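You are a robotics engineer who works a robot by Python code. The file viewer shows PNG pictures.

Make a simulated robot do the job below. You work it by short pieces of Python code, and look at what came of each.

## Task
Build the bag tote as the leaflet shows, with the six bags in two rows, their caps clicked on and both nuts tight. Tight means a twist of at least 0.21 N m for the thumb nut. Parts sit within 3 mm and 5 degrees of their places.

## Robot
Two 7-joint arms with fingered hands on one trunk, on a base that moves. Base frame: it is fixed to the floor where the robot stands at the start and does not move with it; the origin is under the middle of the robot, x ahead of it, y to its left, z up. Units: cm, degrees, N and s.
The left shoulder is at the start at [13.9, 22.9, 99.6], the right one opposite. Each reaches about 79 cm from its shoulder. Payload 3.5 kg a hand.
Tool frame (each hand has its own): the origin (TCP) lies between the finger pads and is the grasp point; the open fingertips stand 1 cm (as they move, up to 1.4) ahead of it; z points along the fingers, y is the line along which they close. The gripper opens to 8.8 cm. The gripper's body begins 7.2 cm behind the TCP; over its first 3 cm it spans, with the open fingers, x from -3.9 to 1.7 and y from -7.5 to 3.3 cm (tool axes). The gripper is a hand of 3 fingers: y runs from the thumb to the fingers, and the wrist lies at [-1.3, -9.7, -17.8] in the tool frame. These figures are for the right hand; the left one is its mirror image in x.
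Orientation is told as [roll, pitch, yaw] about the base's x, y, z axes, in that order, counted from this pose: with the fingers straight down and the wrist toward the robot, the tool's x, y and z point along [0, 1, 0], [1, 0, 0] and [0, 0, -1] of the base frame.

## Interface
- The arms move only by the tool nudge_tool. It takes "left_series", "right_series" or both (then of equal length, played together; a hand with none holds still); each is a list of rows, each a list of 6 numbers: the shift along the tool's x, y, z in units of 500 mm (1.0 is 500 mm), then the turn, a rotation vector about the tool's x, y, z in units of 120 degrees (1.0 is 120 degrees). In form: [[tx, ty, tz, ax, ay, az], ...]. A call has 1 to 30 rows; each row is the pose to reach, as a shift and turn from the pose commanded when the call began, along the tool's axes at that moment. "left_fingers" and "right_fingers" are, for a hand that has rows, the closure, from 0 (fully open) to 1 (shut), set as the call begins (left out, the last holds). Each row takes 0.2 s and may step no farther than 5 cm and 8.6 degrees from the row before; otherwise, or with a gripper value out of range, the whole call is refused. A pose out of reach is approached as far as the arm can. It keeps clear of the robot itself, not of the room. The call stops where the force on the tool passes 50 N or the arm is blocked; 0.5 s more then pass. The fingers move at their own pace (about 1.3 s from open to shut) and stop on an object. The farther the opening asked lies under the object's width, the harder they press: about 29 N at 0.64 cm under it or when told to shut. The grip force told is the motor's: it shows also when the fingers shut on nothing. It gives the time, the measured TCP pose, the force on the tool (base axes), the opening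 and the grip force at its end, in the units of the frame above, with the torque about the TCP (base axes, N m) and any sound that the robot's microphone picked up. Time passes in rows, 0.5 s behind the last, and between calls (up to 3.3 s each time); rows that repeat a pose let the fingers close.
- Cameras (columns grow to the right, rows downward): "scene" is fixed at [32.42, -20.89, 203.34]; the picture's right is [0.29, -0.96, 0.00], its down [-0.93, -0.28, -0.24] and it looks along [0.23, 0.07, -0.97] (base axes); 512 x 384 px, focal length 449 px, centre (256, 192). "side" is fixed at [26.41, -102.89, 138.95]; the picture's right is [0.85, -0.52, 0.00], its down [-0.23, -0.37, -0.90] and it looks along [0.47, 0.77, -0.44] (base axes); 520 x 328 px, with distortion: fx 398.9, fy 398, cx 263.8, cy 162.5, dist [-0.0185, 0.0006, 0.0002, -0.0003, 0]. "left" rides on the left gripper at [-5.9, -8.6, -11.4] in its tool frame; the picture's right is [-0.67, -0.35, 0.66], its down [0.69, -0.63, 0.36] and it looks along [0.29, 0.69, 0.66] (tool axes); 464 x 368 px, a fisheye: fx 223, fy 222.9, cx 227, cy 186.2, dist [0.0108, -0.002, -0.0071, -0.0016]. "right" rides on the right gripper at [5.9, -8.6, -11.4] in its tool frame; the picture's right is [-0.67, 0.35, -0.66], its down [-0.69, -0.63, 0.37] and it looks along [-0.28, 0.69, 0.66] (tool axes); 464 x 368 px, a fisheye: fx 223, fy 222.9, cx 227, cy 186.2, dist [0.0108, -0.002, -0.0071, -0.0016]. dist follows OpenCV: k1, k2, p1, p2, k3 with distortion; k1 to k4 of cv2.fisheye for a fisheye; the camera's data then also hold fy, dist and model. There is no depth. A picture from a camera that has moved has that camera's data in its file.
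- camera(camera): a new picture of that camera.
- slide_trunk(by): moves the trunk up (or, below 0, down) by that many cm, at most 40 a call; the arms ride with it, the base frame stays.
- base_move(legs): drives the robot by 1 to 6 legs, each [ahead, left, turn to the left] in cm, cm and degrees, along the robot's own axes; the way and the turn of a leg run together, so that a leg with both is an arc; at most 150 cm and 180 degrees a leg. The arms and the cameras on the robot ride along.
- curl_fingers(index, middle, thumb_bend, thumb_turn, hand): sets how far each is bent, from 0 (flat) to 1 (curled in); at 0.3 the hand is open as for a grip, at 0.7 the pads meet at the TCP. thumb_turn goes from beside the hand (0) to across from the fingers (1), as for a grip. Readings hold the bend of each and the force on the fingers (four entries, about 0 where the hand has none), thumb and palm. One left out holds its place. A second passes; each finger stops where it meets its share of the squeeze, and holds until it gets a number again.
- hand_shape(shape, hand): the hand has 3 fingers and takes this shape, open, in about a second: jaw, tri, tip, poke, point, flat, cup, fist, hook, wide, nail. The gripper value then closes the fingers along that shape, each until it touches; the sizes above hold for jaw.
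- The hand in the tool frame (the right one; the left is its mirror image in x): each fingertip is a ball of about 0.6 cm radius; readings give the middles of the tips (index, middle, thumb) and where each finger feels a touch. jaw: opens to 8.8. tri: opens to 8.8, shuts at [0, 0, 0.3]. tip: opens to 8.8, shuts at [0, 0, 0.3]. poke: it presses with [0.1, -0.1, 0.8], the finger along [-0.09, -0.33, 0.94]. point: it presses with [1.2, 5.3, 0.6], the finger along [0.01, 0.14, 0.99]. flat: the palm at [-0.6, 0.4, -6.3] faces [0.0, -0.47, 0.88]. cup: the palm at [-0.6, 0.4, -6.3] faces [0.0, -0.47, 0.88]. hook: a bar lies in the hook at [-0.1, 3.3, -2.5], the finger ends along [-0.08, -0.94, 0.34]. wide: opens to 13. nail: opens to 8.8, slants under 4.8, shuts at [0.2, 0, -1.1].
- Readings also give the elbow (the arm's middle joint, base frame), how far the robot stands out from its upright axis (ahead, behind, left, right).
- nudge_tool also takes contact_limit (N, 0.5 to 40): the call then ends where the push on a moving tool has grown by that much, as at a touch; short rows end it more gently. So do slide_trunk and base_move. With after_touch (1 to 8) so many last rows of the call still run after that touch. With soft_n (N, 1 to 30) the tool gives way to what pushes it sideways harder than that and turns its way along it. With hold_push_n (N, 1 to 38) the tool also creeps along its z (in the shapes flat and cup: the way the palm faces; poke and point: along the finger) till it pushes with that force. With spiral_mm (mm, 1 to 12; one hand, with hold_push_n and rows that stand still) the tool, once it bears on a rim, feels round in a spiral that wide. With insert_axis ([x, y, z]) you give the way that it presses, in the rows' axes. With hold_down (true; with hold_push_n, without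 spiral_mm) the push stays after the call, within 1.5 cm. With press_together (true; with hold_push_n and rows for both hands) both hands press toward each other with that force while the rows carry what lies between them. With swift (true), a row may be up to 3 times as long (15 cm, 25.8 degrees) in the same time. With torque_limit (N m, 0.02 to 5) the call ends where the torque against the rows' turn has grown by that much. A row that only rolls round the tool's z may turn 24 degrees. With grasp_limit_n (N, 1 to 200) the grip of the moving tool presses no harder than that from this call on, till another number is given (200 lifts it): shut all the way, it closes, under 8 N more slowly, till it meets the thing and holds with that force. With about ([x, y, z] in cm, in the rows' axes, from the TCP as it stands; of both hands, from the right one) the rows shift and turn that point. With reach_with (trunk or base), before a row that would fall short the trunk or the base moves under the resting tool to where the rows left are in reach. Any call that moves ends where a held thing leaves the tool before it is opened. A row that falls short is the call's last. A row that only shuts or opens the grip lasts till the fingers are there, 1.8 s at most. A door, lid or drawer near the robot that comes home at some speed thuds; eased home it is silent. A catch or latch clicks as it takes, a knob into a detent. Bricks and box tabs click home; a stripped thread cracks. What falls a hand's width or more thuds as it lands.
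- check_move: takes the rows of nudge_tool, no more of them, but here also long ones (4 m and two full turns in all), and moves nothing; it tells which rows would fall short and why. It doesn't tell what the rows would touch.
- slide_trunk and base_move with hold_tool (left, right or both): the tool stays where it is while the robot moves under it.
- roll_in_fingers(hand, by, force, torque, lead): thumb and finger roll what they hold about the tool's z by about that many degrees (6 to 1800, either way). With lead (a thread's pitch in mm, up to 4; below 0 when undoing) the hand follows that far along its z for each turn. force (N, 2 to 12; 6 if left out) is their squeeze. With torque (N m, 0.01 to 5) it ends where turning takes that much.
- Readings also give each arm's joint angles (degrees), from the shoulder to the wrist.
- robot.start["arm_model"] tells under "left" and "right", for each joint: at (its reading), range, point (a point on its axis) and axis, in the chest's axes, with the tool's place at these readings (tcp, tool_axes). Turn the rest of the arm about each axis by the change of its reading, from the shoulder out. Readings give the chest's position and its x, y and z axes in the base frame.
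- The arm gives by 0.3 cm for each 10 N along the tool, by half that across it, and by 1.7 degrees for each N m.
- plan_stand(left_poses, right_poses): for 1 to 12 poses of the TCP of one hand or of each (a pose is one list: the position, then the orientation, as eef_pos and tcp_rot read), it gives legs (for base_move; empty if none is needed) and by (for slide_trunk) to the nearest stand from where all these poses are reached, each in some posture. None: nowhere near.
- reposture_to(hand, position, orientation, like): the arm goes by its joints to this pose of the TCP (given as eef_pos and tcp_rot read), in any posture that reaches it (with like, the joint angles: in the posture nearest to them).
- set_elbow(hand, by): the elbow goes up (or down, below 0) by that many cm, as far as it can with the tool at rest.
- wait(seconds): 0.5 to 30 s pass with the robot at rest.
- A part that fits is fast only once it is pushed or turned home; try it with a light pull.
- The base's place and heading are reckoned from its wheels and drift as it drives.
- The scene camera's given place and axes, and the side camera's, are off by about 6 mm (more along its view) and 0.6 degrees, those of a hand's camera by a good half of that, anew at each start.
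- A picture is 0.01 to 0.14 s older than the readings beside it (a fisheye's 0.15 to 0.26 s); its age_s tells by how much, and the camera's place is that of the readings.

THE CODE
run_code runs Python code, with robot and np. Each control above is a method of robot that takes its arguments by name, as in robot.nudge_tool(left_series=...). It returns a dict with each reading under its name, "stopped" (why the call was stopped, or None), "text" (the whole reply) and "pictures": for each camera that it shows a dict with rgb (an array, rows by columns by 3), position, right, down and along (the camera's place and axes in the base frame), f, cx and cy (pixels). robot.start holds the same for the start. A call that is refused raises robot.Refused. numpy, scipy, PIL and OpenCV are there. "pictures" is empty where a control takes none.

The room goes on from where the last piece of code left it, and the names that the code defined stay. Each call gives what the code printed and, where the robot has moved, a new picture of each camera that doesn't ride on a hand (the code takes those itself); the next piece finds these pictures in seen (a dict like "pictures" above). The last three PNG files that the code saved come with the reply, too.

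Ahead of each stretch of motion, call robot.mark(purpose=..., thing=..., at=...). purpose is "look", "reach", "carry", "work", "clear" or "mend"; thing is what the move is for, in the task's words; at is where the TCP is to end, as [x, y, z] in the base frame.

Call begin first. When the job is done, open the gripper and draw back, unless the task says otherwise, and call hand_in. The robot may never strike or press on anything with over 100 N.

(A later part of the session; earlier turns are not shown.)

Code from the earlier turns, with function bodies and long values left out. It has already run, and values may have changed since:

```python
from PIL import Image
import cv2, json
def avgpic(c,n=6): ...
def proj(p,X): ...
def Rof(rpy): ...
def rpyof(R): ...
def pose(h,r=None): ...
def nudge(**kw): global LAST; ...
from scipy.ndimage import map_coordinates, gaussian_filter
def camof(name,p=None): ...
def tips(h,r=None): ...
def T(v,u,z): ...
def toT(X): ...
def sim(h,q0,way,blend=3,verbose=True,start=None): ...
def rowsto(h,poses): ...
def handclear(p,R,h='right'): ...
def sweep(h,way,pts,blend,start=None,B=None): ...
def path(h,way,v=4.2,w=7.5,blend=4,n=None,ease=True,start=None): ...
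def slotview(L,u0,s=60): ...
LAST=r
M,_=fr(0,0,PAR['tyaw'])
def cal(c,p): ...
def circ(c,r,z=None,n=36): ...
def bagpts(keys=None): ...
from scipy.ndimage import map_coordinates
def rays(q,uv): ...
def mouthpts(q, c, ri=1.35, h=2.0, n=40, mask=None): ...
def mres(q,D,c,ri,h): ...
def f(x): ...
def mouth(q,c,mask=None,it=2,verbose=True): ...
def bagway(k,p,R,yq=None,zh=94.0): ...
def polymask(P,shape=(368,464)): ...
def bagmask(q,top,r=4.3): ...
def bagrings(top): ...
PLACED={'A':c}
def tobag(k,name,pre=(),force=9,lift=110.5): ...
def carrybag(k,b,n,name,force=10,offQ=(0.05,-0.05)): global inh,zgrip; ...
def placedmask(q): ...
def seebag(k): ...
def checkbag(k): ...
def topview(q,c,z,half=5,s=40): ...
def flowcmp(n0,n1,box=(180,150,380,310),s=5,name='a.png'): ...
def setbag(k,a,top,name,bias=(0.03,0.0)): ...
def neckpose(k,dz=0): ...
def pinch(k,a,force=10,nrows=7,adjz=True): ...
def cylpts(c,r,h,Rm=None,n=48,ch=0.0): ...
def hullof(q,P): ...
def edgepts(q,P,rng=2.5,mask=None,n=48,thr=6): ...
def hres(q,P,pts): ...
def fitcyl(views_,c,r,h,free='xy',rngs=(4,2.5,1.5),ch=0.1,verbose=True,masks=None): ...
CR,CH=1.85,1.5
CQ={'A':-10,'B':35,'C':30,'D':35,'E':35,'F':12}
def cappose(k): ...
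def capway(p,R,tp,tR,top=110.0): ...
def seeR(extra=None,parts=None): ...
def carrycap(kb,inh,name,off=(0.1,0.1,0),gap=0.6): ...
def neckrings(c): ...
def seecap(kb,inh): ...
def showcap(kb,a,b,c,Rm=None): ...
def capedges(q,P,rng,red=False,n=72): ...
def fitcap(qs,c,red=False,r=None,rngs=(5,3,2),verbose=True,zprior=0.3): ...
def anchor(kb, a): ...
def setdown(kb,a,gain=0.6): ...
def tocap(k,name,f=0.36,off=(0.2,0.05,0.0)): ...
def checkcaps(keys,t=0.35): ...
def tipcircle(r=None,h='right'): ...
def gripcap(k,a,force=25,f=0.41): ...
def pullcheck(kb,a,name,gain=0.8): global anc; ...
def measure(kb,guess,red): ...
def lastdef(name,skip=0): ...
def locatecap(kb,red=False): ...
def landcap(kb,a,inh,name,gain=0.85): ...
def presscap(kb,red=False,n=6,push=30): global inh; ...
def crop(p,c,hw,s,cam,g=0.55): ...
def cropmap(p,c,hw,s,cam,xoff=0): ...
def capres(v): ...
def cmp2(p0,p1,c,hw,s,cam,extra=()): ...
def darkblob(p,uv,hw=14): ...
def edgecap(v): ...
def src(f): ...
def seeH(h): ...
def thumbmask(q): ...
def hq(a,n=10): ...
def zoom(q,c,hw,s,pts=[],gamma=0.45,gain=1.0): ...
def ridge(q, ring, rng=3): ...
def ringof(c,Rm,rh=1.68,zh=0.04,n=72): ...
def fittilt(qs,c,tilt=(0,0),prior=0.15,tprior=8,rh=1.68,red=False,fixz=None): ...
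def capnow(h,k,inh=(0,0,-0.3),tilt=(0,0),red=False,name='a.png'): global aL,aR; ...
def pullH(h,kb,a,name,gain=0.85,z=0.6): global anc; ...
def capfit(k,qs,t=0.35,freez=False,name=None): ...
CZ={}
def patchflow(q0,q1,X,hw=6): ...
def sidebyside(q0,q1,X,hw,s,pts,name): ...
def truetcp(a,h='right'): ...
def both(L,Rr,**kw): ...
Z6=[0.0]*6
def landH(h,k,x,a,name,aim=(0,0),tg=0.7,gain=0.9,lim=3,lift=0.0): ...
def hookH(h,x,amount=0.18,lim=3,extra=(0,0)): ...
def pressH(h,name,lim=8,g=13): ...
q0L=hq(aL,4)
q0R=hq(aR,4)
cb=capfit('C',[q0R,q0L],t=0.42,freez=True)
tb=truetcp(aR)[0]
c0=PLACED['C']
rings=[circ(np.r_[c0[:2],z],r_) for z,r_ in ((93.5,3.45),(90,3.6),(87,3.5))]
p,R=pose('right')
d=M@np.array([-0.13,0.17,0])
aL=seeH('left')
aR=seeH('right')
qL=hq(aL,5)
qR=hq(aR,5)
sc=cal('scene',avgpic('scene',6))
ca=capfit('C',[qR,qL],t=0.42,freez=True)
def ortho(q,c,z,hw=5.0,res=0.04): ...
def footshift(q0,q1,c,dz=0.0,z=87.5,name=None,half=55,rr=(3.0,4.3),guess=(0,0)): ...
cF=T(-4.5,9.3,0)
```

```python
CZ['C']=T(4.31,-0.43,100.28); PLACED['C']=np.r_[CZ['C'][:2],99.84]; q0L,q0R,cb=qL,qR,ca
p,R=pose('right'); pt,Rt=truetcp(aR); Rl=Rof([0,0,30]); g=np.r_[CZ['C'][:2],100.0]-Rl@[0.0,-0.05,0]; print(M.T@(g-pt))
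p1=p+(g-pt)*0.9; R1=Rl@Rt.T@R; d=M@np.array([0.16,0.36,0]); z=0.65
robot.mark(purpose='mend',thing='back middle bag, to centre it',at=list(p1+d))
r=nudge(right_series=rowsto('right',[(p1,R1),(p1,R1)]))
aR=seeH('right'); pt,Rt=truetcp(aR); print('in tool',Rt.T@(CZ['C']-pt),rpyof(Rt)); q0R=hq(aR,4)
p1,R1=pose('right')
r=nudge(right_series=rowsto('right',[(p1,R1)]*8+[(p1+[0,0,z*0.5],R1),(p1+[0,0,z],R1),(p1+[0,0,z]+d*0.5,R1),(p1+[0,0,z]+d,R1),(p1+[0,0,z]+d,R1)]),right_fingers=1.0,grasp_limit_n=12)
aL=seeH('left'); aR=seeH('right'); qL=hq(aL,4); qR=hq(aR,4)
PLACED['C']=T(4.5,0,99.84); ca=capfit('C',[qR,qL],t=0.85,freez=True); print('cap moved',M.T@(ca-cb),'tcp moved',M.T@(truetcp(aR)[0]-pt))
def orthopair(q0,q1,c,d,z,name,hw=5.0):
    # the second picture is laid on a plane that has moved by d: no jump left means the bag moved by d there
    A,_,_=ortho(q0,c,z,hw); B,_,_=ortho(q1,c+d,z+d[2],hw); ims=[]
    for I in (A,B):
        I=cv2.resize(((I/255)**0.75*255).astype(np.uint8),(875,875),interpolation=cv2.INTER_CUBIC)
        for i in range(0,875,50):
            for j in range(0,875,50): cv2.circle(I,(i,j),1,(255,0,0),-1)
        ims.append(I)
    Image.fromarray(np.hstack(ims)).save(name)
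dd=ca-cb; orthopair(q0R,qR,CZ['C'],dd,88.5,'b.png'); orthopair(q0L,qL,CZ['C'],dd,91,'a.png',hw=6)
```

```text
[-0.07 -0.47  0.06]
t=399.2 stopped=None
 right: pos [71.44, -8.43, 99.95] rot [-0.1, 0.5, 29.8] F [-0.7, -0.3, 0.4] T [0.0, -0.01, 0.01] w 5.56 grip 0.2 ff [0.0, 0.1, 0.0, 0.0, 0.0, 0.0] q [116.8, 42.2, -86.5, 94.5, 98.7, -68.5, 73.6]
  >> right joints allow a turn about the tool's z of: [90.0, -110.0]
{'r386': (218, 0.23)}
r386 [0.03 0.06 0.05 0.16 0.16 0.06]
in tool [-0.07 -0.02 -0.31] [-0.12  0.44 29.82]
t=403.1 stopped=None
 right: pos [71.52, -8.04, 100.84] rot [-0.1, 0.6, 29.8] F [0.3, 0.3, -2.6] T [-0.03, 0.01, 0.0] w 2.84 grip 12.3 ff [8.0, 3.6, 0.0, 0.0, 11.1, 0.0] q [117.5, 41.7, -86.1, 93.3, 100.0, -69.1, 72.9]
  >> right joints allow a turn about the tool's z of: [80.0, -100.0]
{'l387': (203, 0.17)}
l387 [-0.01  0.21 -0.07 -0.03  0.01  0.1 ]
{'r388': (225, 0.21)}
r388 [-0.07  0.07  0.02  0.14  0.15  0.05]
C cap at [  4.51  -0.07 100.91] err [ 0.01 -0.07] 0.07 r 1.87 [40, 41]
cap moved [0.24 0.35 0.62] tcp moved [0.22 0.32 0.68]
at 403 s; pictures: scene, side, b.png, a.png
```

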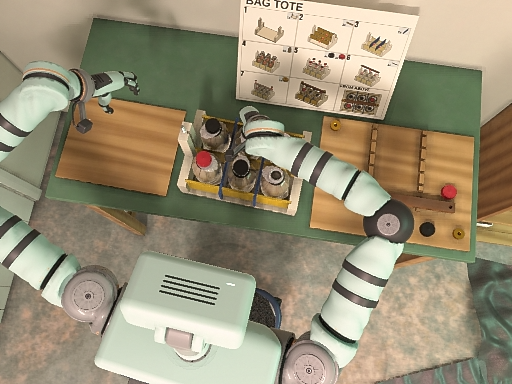

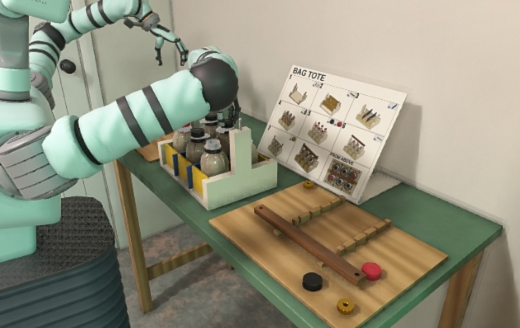

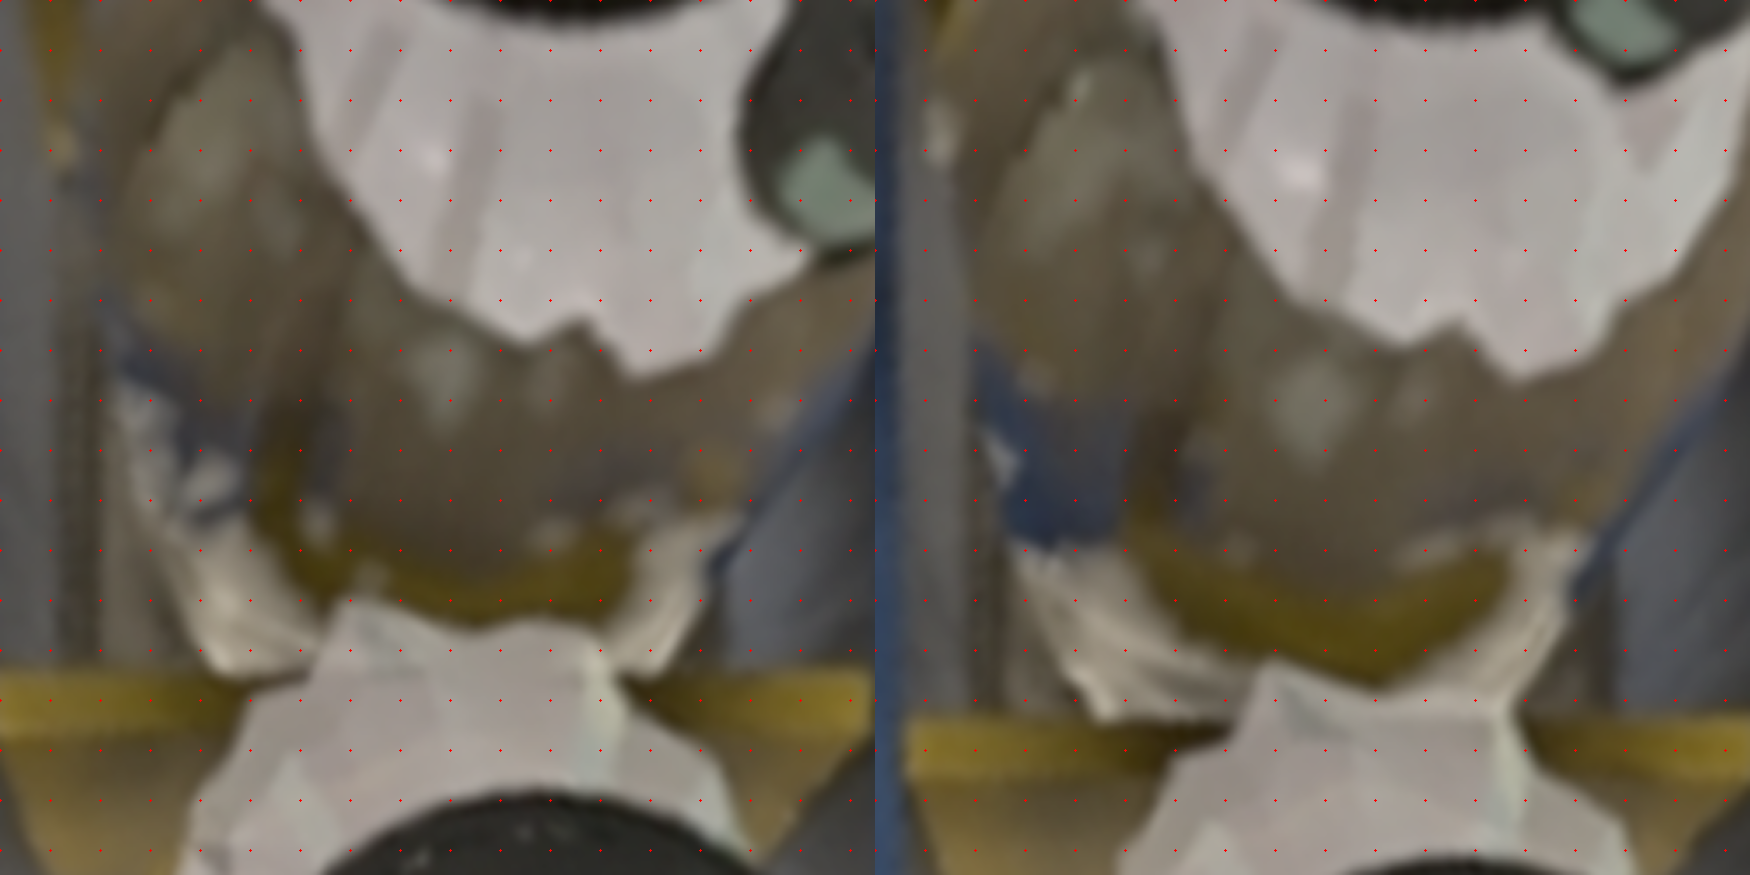

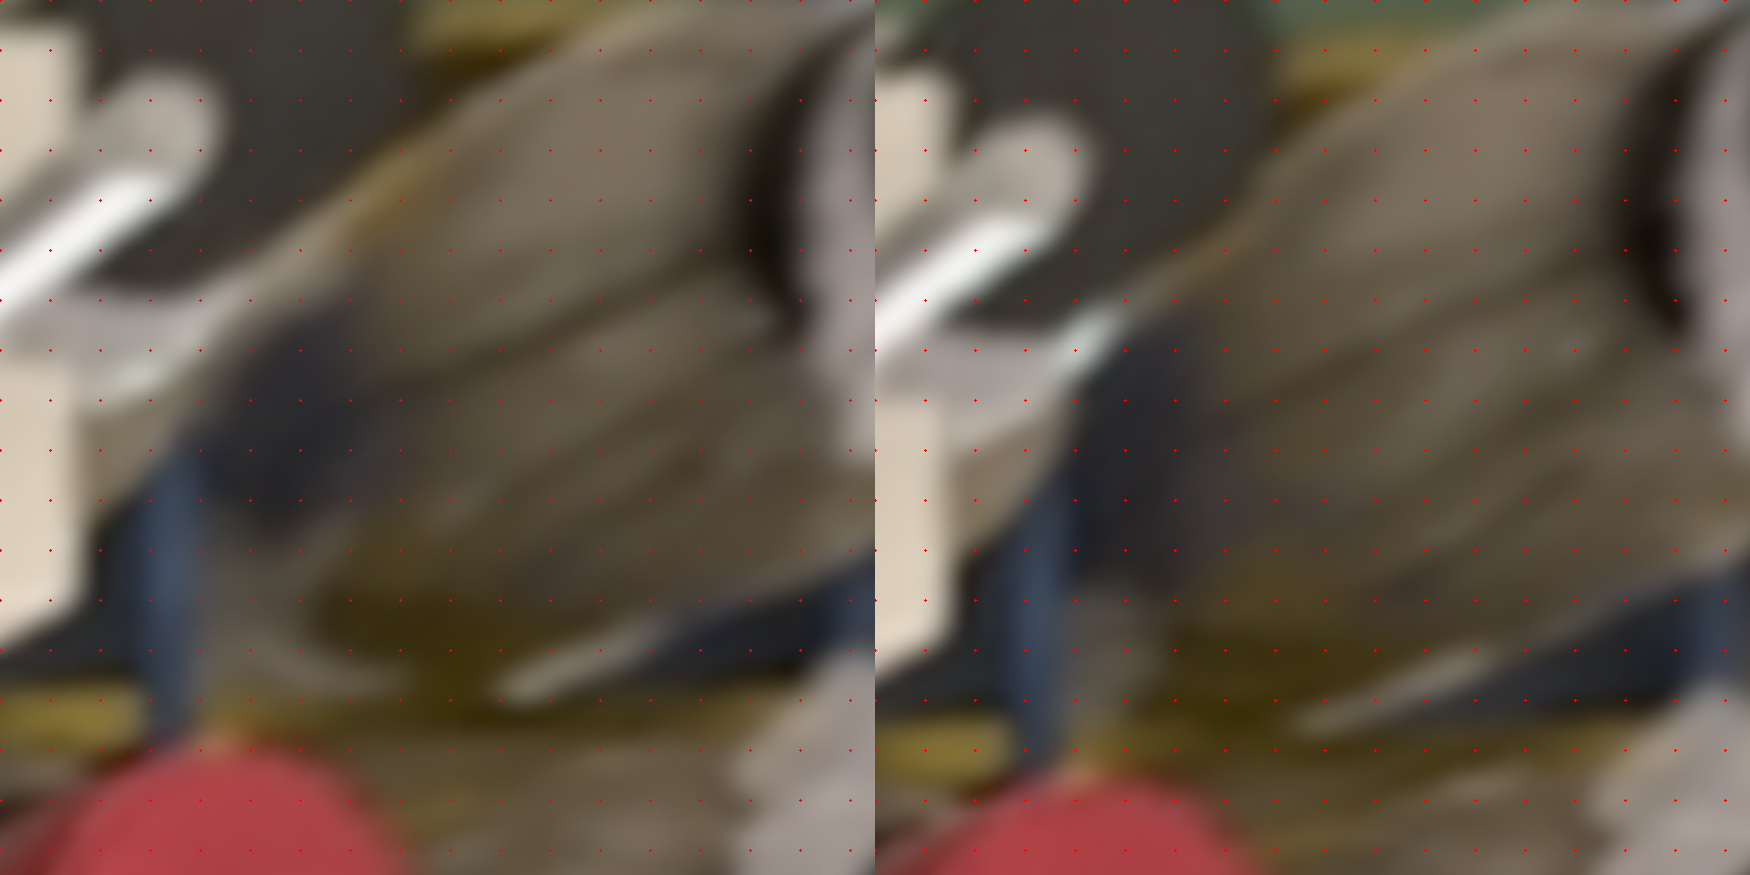

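```python
p,R=pose('right')
robot.mark(purpose='carry',thing='back middle bag',at=list(p-[0,0,0.7]))
r=nudge(right_series=rowsto('right',[(p-[0,0,z],R) for z in np.arange(0.2,1.4,0.14)]),contact_limit=4)
robot.mark(purpose='clear',thing='back middle bag',at=list(pose('right')[0]))
r=nudge(right_series=[Z6],right_fingers=0.36)
aL=seeH('left'); aR=seeH('right'); qL=hq(aL,5); qR=hq(aR,5)
ca=capfit('C',[qR,qL],t=0.42,freez=True); CZ['C']=ca; PLACED['C']=np.r_[ca[:2],99.84]
for k in 'AB':
    print(k,toT(PLACED[k]))
```

```text
t=405.4 stopped=stopped in row 7 (right hand): the force on the tool changed by as much as was asked; the commanded pose now lies on the row's line, as far along as the tool got
 right: pos [71.61, -8.18, 100.21] rot [-0.1, 0.5, 29.8] F [0.2, 0.7, -0.8] T [-0.01, 0.0, 0.04] w 2.86 grip 12.1 ff [7.9, 3.7, 0.0, 0.0, 11.6, 0.1] q [116.9, 41.6, -86.3, 93.5, 98.9, -68.7, 73.3]
  >> right joints allow a turn about the tool's z of: [80.0, -100.0] | stopped in row 7 (right hand): the force on the tool changed by as much as was asked; the commanded pose now lies on the row's line, as far along as the tool got
t=406.7 stopped=None
 right: pos [71.48, -8.26, 100.07] rot [-0.1, 0.5, 29.8] F [0.3, -0.8, 0.6] T [-0.01, -0.02, -0.01] w 5.59 grip 0.2 ff [0.1, 0.0, 0.0, 0.0, 0.0, 0.0] q [116.8, 41.6, -86.4, 93.7, 98.8, -68.6, 73.4]
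  >> right joints allow a turn about the tool's z of: [80.0, -100.0]
{'l389': (192, 0.15)}
l389 [-0.01  0.19 -0.08 -0.02  0.03  0.11]
{'r390': (206, 0.21)}
r390 [-0.09  0.02  0.05  0.12  0.13  0.08]
C cap at [  4.3    0.08 100.26] err [-0.2   0.08] 0.22 r 1.88 [47, 39]
A [ 4.42 -8.83 99.84]
B [-4.65 -8.75 99.84]
at 407 s; pictures: scene, side
```

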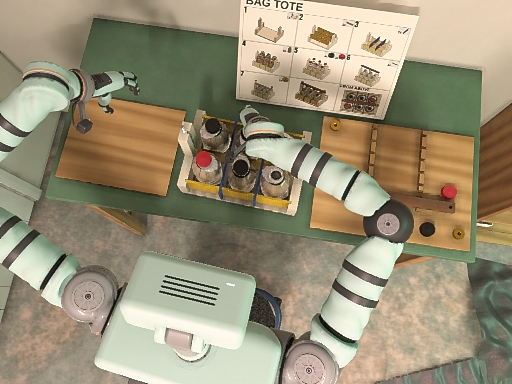

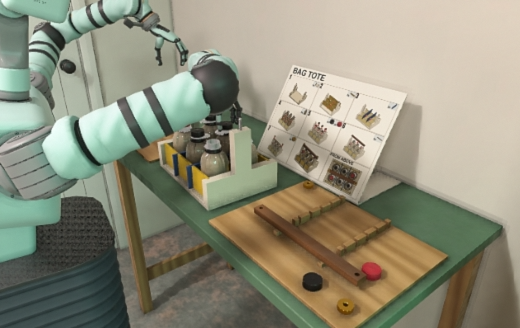

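```python
def tocap(k,name,f=0.41,off=(0.1,0.05,0.0),top=111):
    p,R=pose('right'); g,Rg=cappose(k); g=g+off
    way=capway(p,R,g+[0,0,1.8],Rg,top=top)
    sim('right',LAST['right_joint angles'],way,blend=7); sweep('right',way,tips('right')-[0,0,0.6],7)
    robot.mark(purpose='reach',thing=name,at=list(g))
    rows=path('right',way,blend=7)
    r=nudge(right_series=rows+[rows[-1]],right_fingers=f)
    return seeR()
a=tocap('k3','black cap for the front right bag')
aL=seeH('left'); qL=hq(aL,5); sc=cal('scene',avgpic('scene',8)); sd_=cal('side',avgpic('side',8))
for k in 'CDEF': capfit(k,[sc,qL],t=0.42); capfit(k,[sc],t=0.42)
for k in 'AB':
    for q in (sc,qL): print(k,toT(mouth(q,PLACED[k],verbose=False)))
Image.fromarray(np.hstack([qL['rgb'],camof(a)['rgb']])).resize((1856,736),Image.BICUBIC).save('b.png')
```

```text
[ 86. 108. -97.  98. 148. -43. -40.] elbow [ 29.33 -64.14 117.81] min clear [20.7 15.7 14.  13.1] margin 14
held clearance [ 7.9  9.4 10.9 11.5 11.5 11.3 10.5  9.4  8.2  6.9  5.7  4.6  3.9  3.6  3.8  4.3  4.5  4.5  4.9  5.7  6.7  7.9  9.2 10.5 11.9 13.3 14.7 16.1 17.6 19.  20.4
 21.9 23.3 24.7 26.1 27.5 28.8 30.  31.  31.7 32.2 32.4 32.4 32.4 32.4 32.4 32.4 32.4 32.4 32.3 32.3 32.3 32.3] {'knuckle': 8.0, 'palm': 9.7, 'flange': 8.7, 'wrist': 11.3, 'cam': 13.1}
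t=412.4 stopped=None
 right: pos [63.4, -58.55, 88.52] rot [0.0, -0.2, 34.9] F [-0.3, 0.2, -0.4] T [0.01, 0.02, -0.01] w 5.16 grip 0.0 ff [0.0, 0.1, 0.1, 0.0, 0.0, 0.0] q [77.4, 107.4, -87.8, 97.9, 146.9, -42.7, -39.5]
  >> right joints allow a turn about the tool's z of: [10.0, -20.0]
{'r391': (148, 0.23)}
r391 [-0.06  0.09  0.04  0.08 -0.09 -0.01]
{'l392': (272, 0.13)}
l392 [-0.1   0.06 -0.12 -0.02 -0.11 -0.06]
C cap at [  4.3    0.1  100.26] err [-0.2  0.1] 0.22 r 1.85 [44, 42]
C cap at [  4.29   0.05 100.26] err [-0.21  0.05] 0.22 r 1.84 [44]
D cap at [ -4.64  -0.02 100.26] err [-0.14 -0.02] 0.14 r 1.85 [39, 39]
D cap at [ -4.59  -0.04 100.26] err [-0.09 -0.04] 0.1 r 1.8 [39]
E cap at [  4.35   9.04 100.26] err [-0.15  0.04] 0.16 r 1.84 [38, 14]
E cap at [  4.34   9.03 100.26] err [-0.16  0.03] 0.17 r 1.84 [38]
F cap at [ -4.42   9.2  100.26] err [0.08 0.2 ] 0.22 r 1.85 [51, 25]
F cap at [ -4.43   9.16 100.26] err [0.07 0.16] 0.17 r 1.83 [50]
A [ 4.41 -8.82 99.84]
A [ 4.29 -9.05 99.84]
B [-4.66 -8.74 99.84]
B [-4.55 -8.73 99.84]
at 412 s; pictures: scene, side, b.png
```

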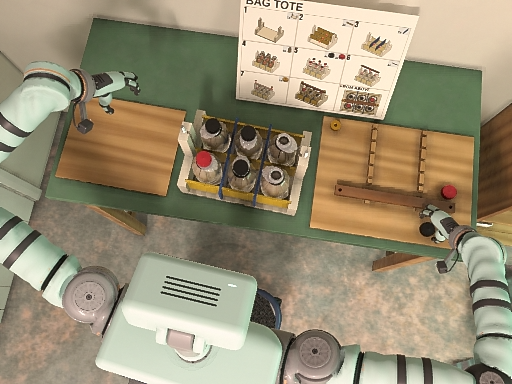

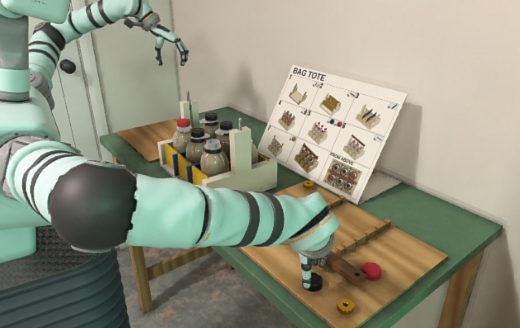

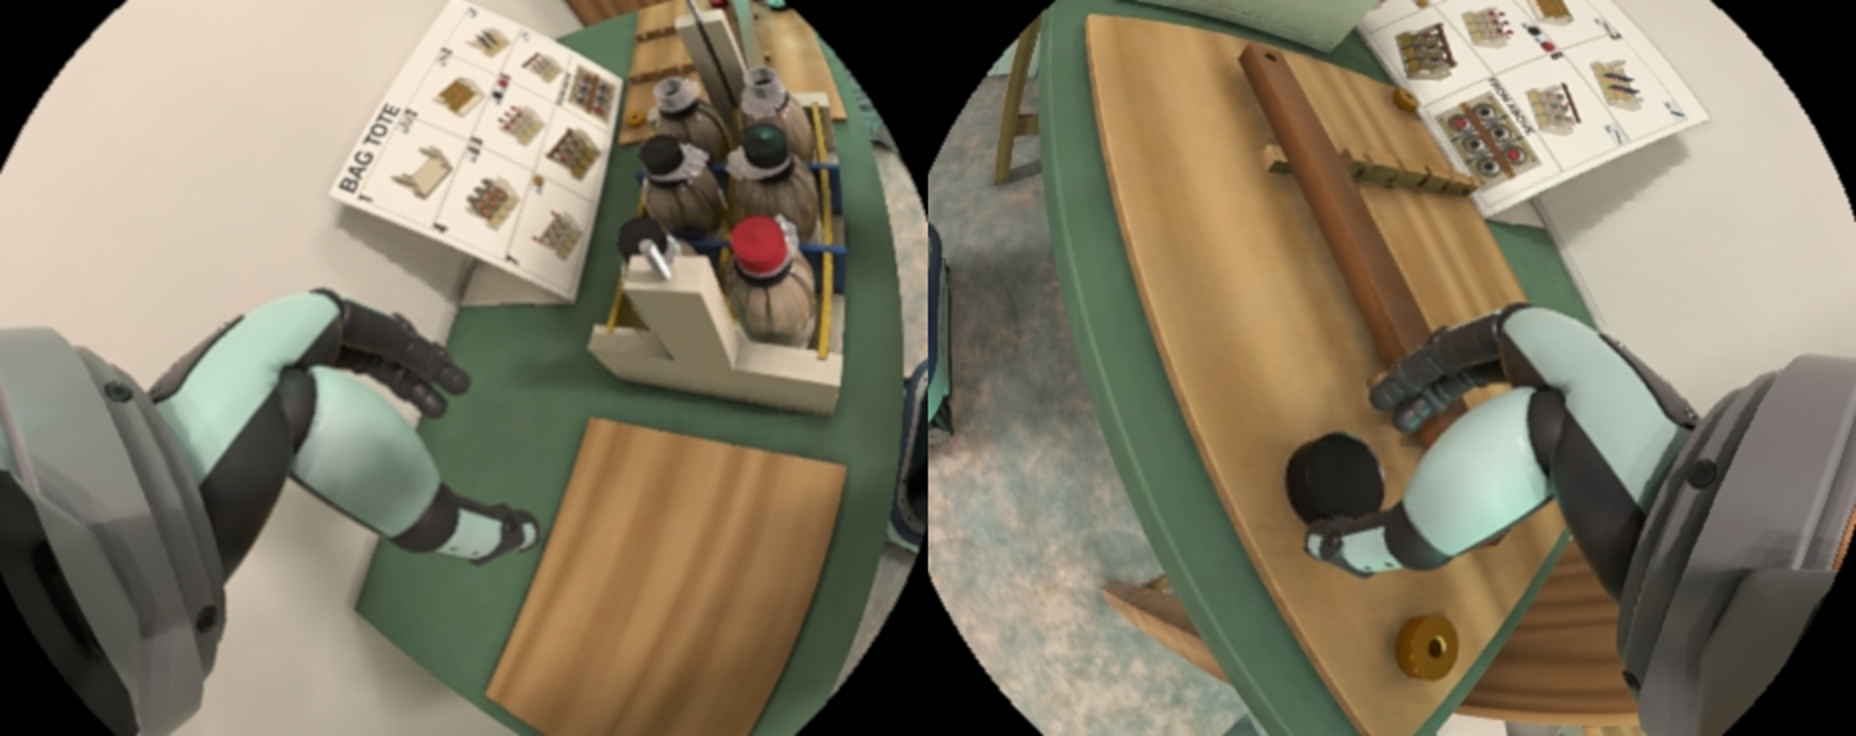

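```python
NUTV=[hq(a,8)]
out=gripcap('k3',a,force=8); print(out)
```

```text
cap [ 63.44 -58.88  87.12] [ 0.15 -0.05  0.  ] in tool [-0.31 -0.16  1.27]
t=413.9 stopped=None
 right: pos [63.26, -58.97, 87.03] rot [0.0, -0.2, 34.9] F [-0.2, -0.2, 0.1] T [0.05, -0.01, 0.0] w 5.16 grip 0.2 ff [0.0, 0.0, 0.0, 0.1, 0.0, 0.1] q [75.6, 106.4, -88.3, 96.8, 148.4, -40.9, -43.1]
  >> right joints allow a turn about the tool's z of: [10.0, -70.0]
{'r393': (132, 0.19)}
r393 [ 0.05  0.14  0.06 -0.01  0.02  0.03]
before closing, in tool [ 0.04  0.08 -0.12]
t=415.6 stopped=None
 right: pos [63.26, -58.97, 87.03] rot [0.0, -0.2, 34.9] F [-0.9, 0.1, -0.8] T [-0.03, 0.02, 0.01] w 2.91 grip 8.3 ff [5.3, 2.5, 0.0, 0.0, 8.2, 0.1] q [75.6, 106.4, -88.3, 96.8, 148.4, -40.9, -43.1]
  >> right joints allow a turn about the tool's z of: [10.0, -70.0]
[[0.51, 2.09, 0.33], [-0.89, 2.02, 0.32], [0.04, -2.28, 0.26]] [[0.63, 1.75, 0.26], [-0.74, 1.77, 0.27], [-0.07, -1.96, 0.2]] [-0.08 -0.06  2.23]
{'r394': (132, 0.2)}
r394 [ 0.02  0.12  0.08 -0.03 -0.01  0.01]
tcp [ 63.37 -58.93  86.98] [ 0.06 -0.19 35.05] cap as before in tool [ 0.    0.08 -0.14]
('r394', array([ 63.44, -58.88,  87.12]))
at 416 s; pictures: scene, side, a.png
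```

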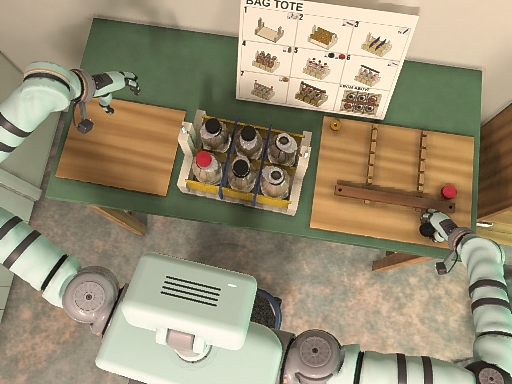

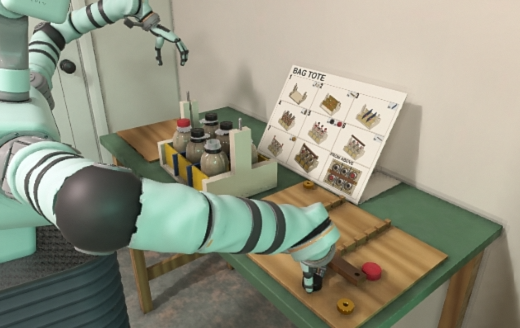

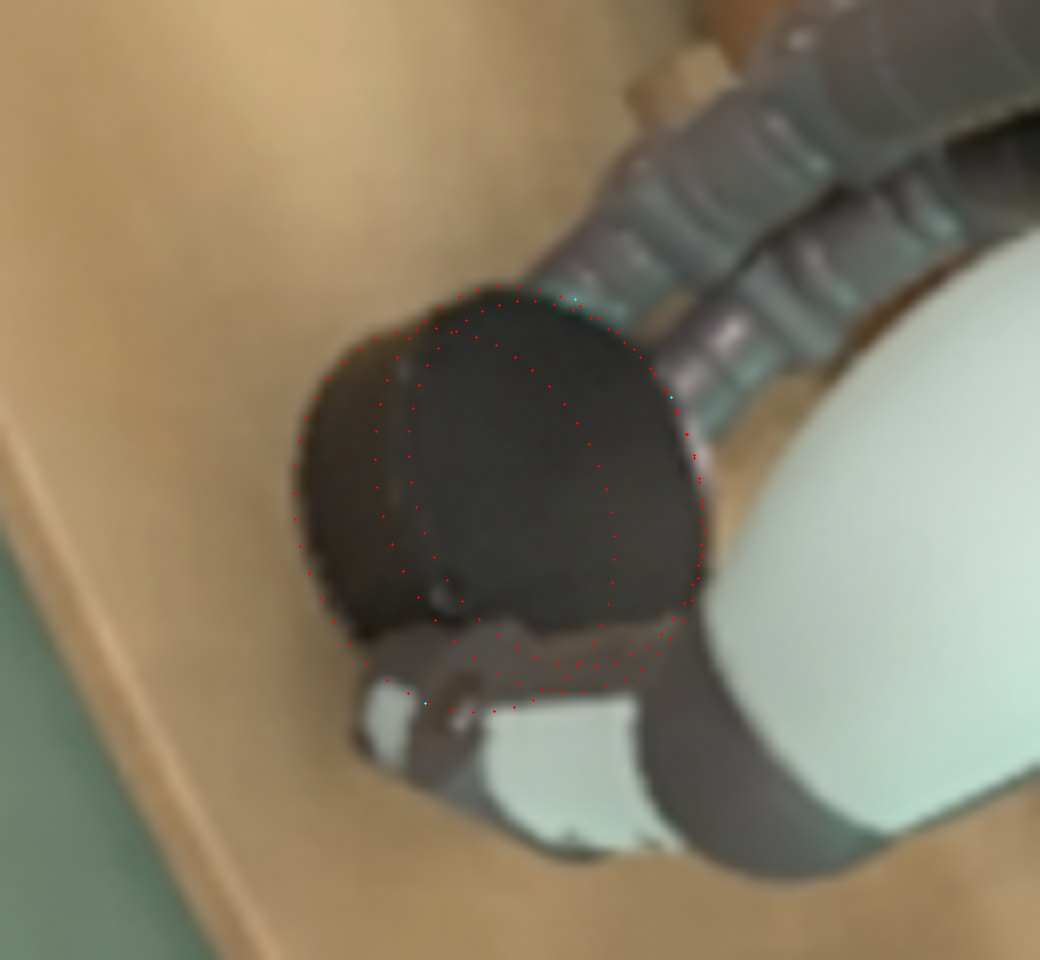

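```python
inh=np.array([0.0,0.05,-0.14]); PLACED['B']=T(-4.64,-8.74,99.84)
p,R=pose('right'); tR=Rof([0,0,CQ['B']]); tp=PLACED['B']+[0,0,0.7+CH]-tR@inh
way=capway(p,R,tp,tR,top=110.5); sim('right',LAST['right_joint angles'],way,blend=7); print(handclear(tp-[0,0,1.9],tR))
carrycap('B',inh,'black cap for the front right bag',off=(0,0,0),gap=0.7)
x=capnow('right','B',inh,(0,0)); print(tipcircle())
```

```text
[108.  63. -73. 121. 101. -77.  75.] elbow [ 48.63 -51.81 119.58] min clear [28.6 18.5 13.4 12.6] margin 13
{'knuckle': 3.1, 'palm': 4.0, 'flange': 7.7, 'wrist': 11.8, 'cam': 13.3}
held clearance [32.9 32.9 32.9 32.9 32.9 33.  33.1 33.2 33.2 33.2 33.2 33.2 33.  32.5 31.8 30.8 29.5 28.2 26.7 25.3 23.9 22.5 21.1 19.7 18.3 16.9 15.5 14.2 12.9 11.6 10.4
  9.1  7.9  6.7  5.7  4.8  4.1  3.7  3.6  3.7  3.8  4.3  3.9  3.4  3.1  3.1  3.1] {'knuckle': 4.0, 'palm': 5.4, 'flange': 8.8, 'wrist': 13.2, 'cam': 14.3}
t=420.7 stopped=None
 right: pos [62.98, -17.24, 101.87] rot [-0.2, 0.1, 35.4] F [0.2, -0.3, 0.4] T [-0.03, 0.01, 0.03] w 2.93 grip 5.7 ff [3.8, 2.7, 0.0, 0.0, 5.3, 0.0] q [108.6, 63.6, -73.3, 122.0, 100.9, -76.6, 75.1]
  >> right joints allow a turn about the tool's z of: [110.0, -100.0]
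[[0.51, 2.09, 0.33], [-0.94, 1.88, 0.3], [0.02, -2.35, 0.14]] [[0.49, 1.68, 0.29], [-0.61, 1.6, 0.28], [-0.04, -1.79, 0.1]] [48.79, -51.82, 119.28]
{'l395': (230, 0.15)}
l395 [-0.03  0.24 -0.18 -0.06 -0.01 -0.04]
{'r396': (311, 0.24)}
r396 [-0.15 -0.09  0.07  0.12  0.04  0.14]
n [21, 43] [13, 3] res 0.19
tcp [-0.02  0.27  1.84] [-0.13  0.06 35.38] top [-0.12  0.5   2.19] bottom [-0.07  0.44  0.69] tilt about v,u [-2.13 -2.14] in tool [ 0.25  0.03 -0.35]
[ 0.09 -0.11  2.24]
at 421 s; pictures: scene, side, a.png
```

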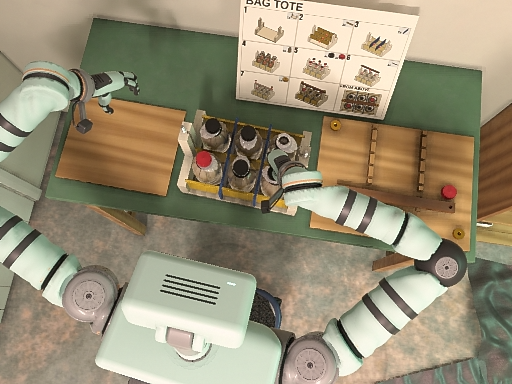

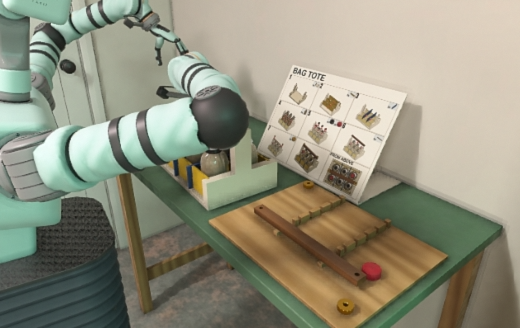

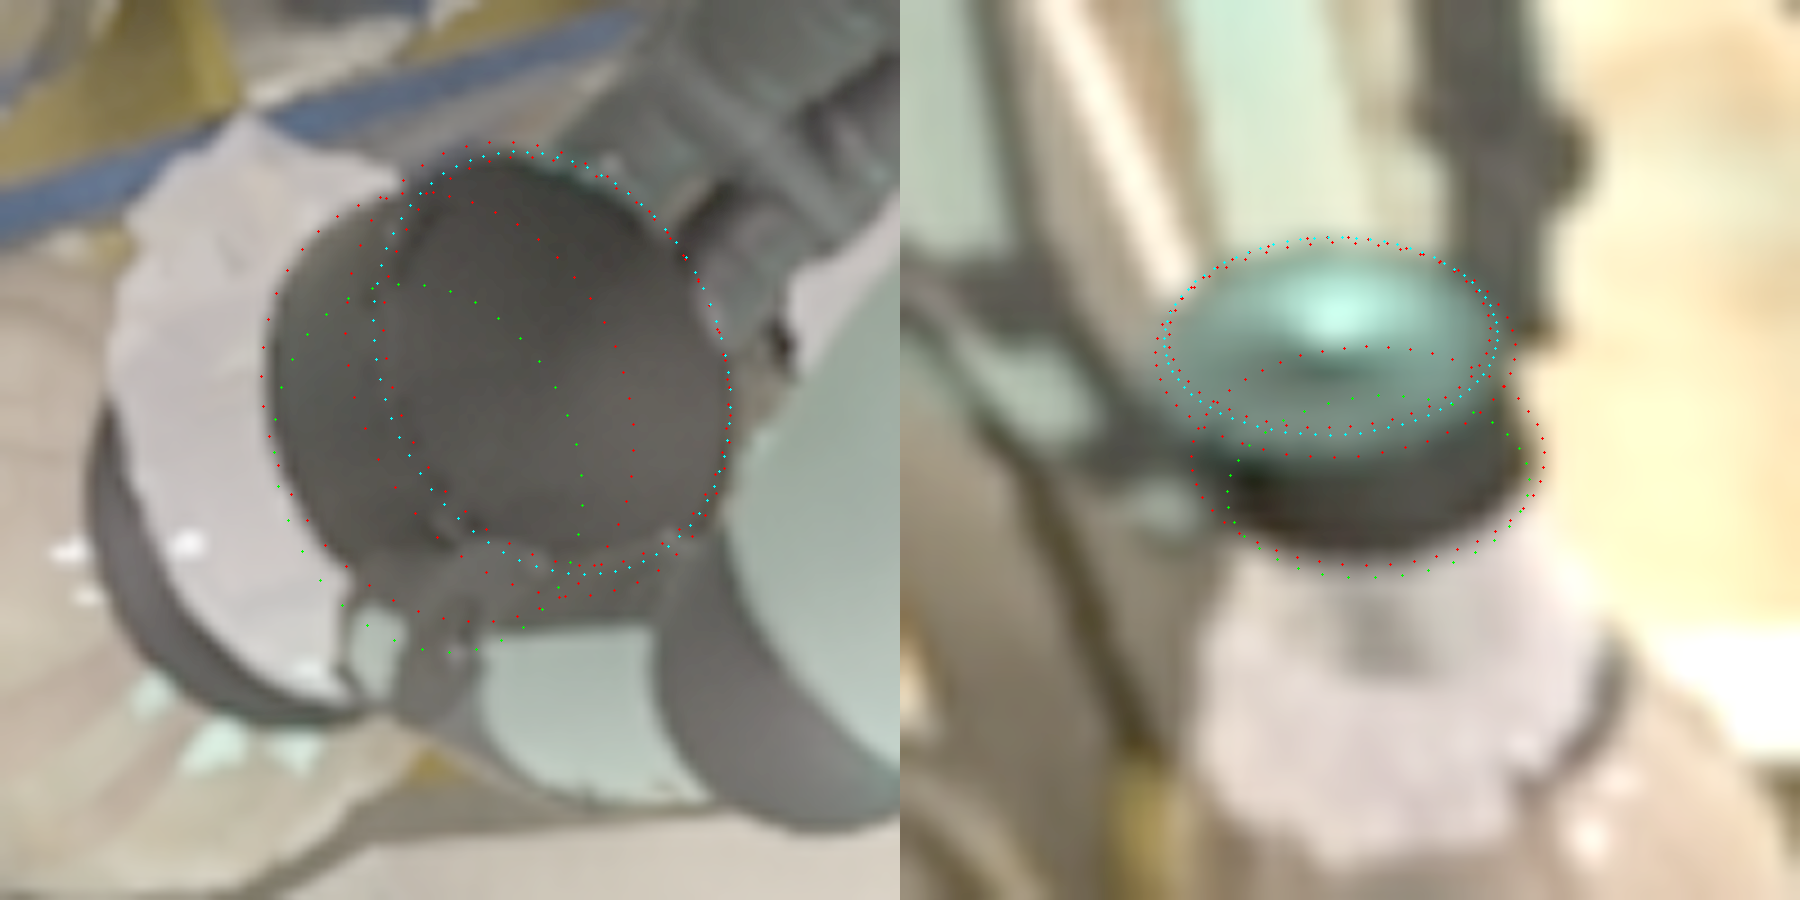

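```python
r=landH('right','B',x,aR,'black cap on the front right bag',aim=(-0.07,0.12),tg=0.0,gain=0.9)
x=capnow('right','B',(0.15,0.0,-0.3),(0,0))
```

```text
shift [-0.   -0.32  0.  ] gap 0.69
t=422.7 stopped=stopped in row 7 (right hand): the force on the tool changed by as much as was asked; the commanded pose now lies on the row's line, as far along as the tool got
 right: pos [62.98, -17.58, 101.08] rot [-0.2, 0.0, 35.4] F [-0.5, -0.6, 1.5] T [0.02, -0.03, 0.0] w 2.95 grip 6.8 ff [4.6, 2.1, 0.0, 0.0, 6.7, 0.0] q [107.6, 63.8, -73.4, 122.5, 99.7, -76.1, 75.1]
  >> right joints allow a turn about the tool's z of: [110.0, -100.0] | stopped in row 7 (right hand): the force on the tool changed by as much as was asked; the commanded pose now lies on the row's line, as far along as the tool got
[[0.51, 2.09, 0.33], [-0.94, 1.88, 0.3], [-0.02, -2.12, 0.23]] [0.07 0.01 2.13]
{'l397': (232, 0.14)}
l397 [-0.02  0.24 -0.17 -0.05 -0.01 -0.03]
{'r398': (306, 0.22)}
r398 [-0.11  0.03  0.1   0.05  0.02  0.06]
n [23, 40] [14, 0] res 0.2
tcp [-0.08 -0.14  1.17] [-0.11 -0.01 35.36] top [-0.18  0.06  1.54] bottom [-0.05  0.06  0.04] tilt about v,u [-0.07 -4.88] in tool [ 0.23  0.02 -0.36]
at 423 s; pictures: scene, side, a.png
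```

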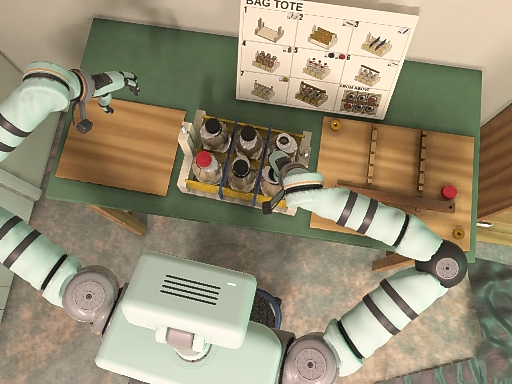

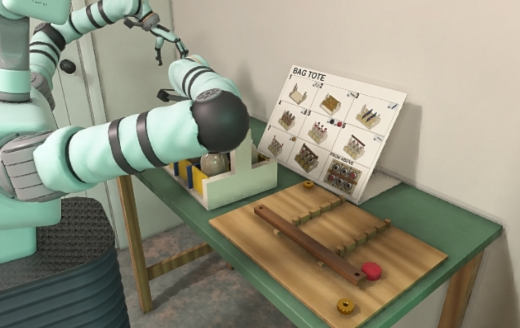

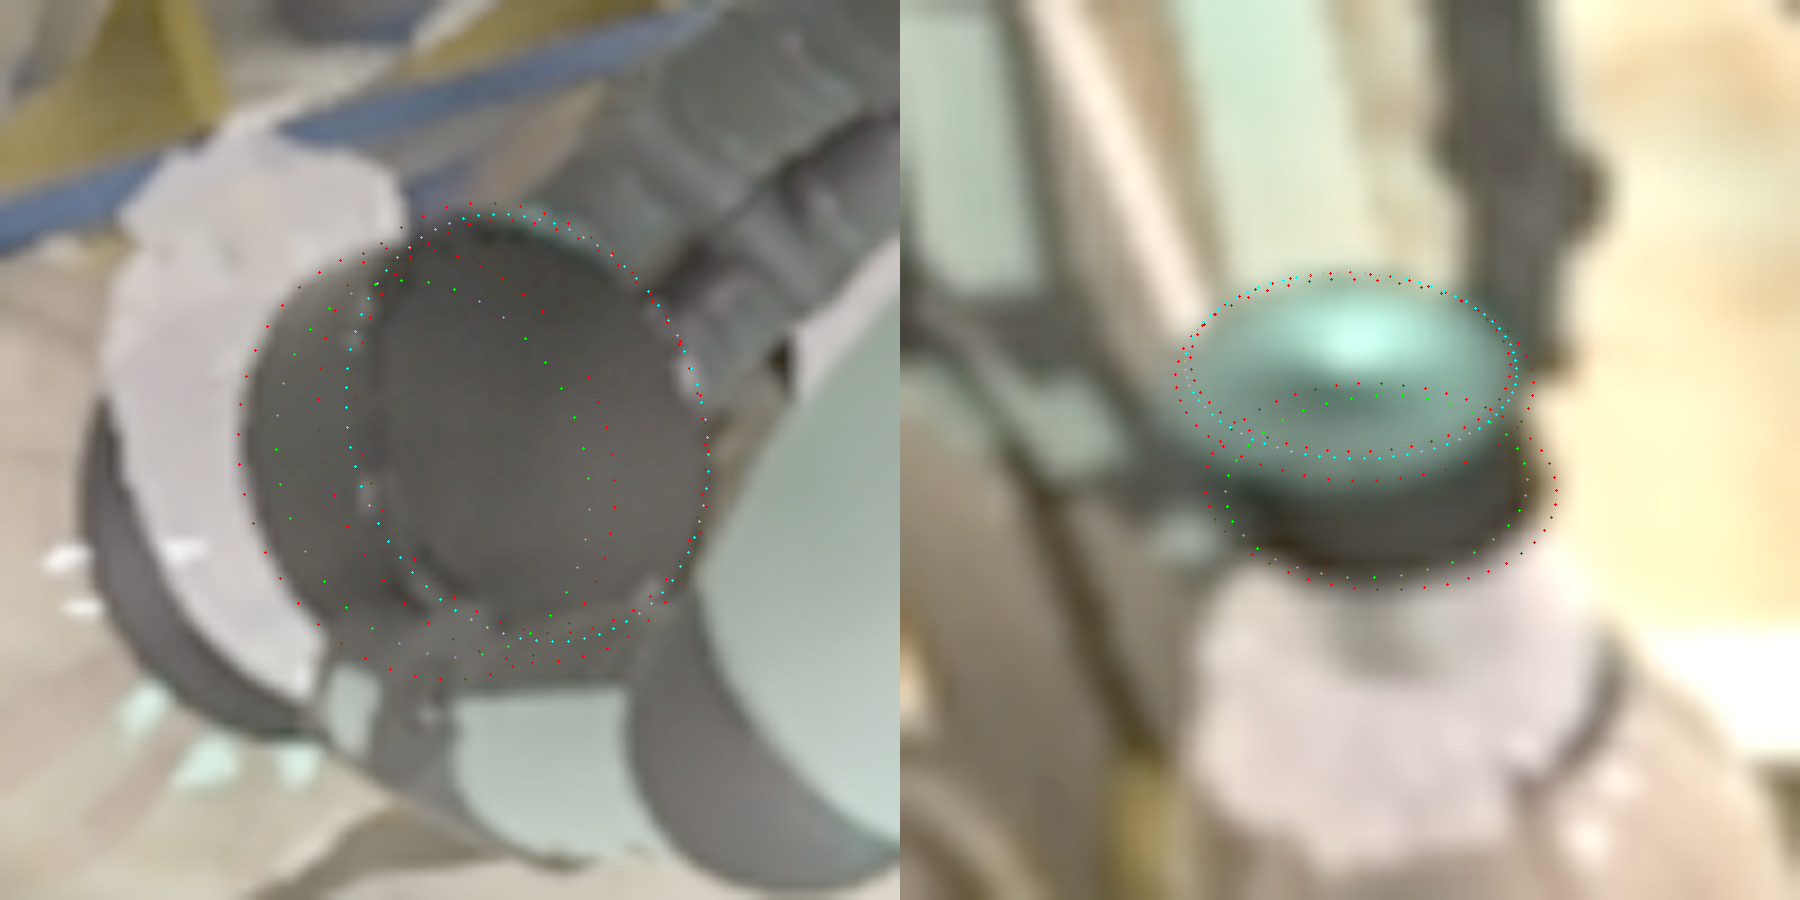

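```python
x_=x.copy(); x_[3:]=[1.8,-3.0]
r=hookH('right',x_,0.17)
x=capnow('right','B',(0.2,0.0,-0.36),(0,-2))
```

```text
toward [0.86 0.51]
t=424.3 stopped=stopped in row 6 (right hand): the force on the tool changed by as much as was asked; the commanded pose now lies on the row's line, as far along as the tool got
 right: pos [63.09, -17.41, 101.18] rot [-0.2, 0.1, 35.4] F [-0.1, 0.4, 3.0] T [-0.01, 0.02, 0.02] w 2.87 grip 6.8 ff [4.6, 1.9, 0.0, 0.1, 6.8, 0.0] q [107.7, 63.4, -73.5, 122.0, 99.7, -76.1, 75.0]
  >> right joints allow a turn about the tool's z of: [110.0, -100.0] | stopped in row 6 (right hand): the force on the tool changed by as much as was asked; the commanded pose now lies on the row's line, as far along as the tool got
[[0.58, 2.1, 0.36], [-0.94, 1.88, 0.3], [-0.02, -2.12, 0.23]] [0.11 0.01 2.14]
{'l399': (232, 0.15)}
l399 [-0.01  0.26 -0.18 -0.06 -0.01 -0.04]
{'r400': (314, 0.24)}
r400 [-0.14  0.12  0.11  0.09  0.04  0.06]
n [22, 46] [11, 7] res 0.18
tcp [ 0.1  -0.    1.18] [-0.14  0.11 35.34] top [0.01 0.26 1.54] bottom [0.12 0.24 0.04] tilt about v,u [-0.57 -4.07] in tool [ 0.27  0.06 -0.36]
at 424 s; pictures: scene, side, a.png
```

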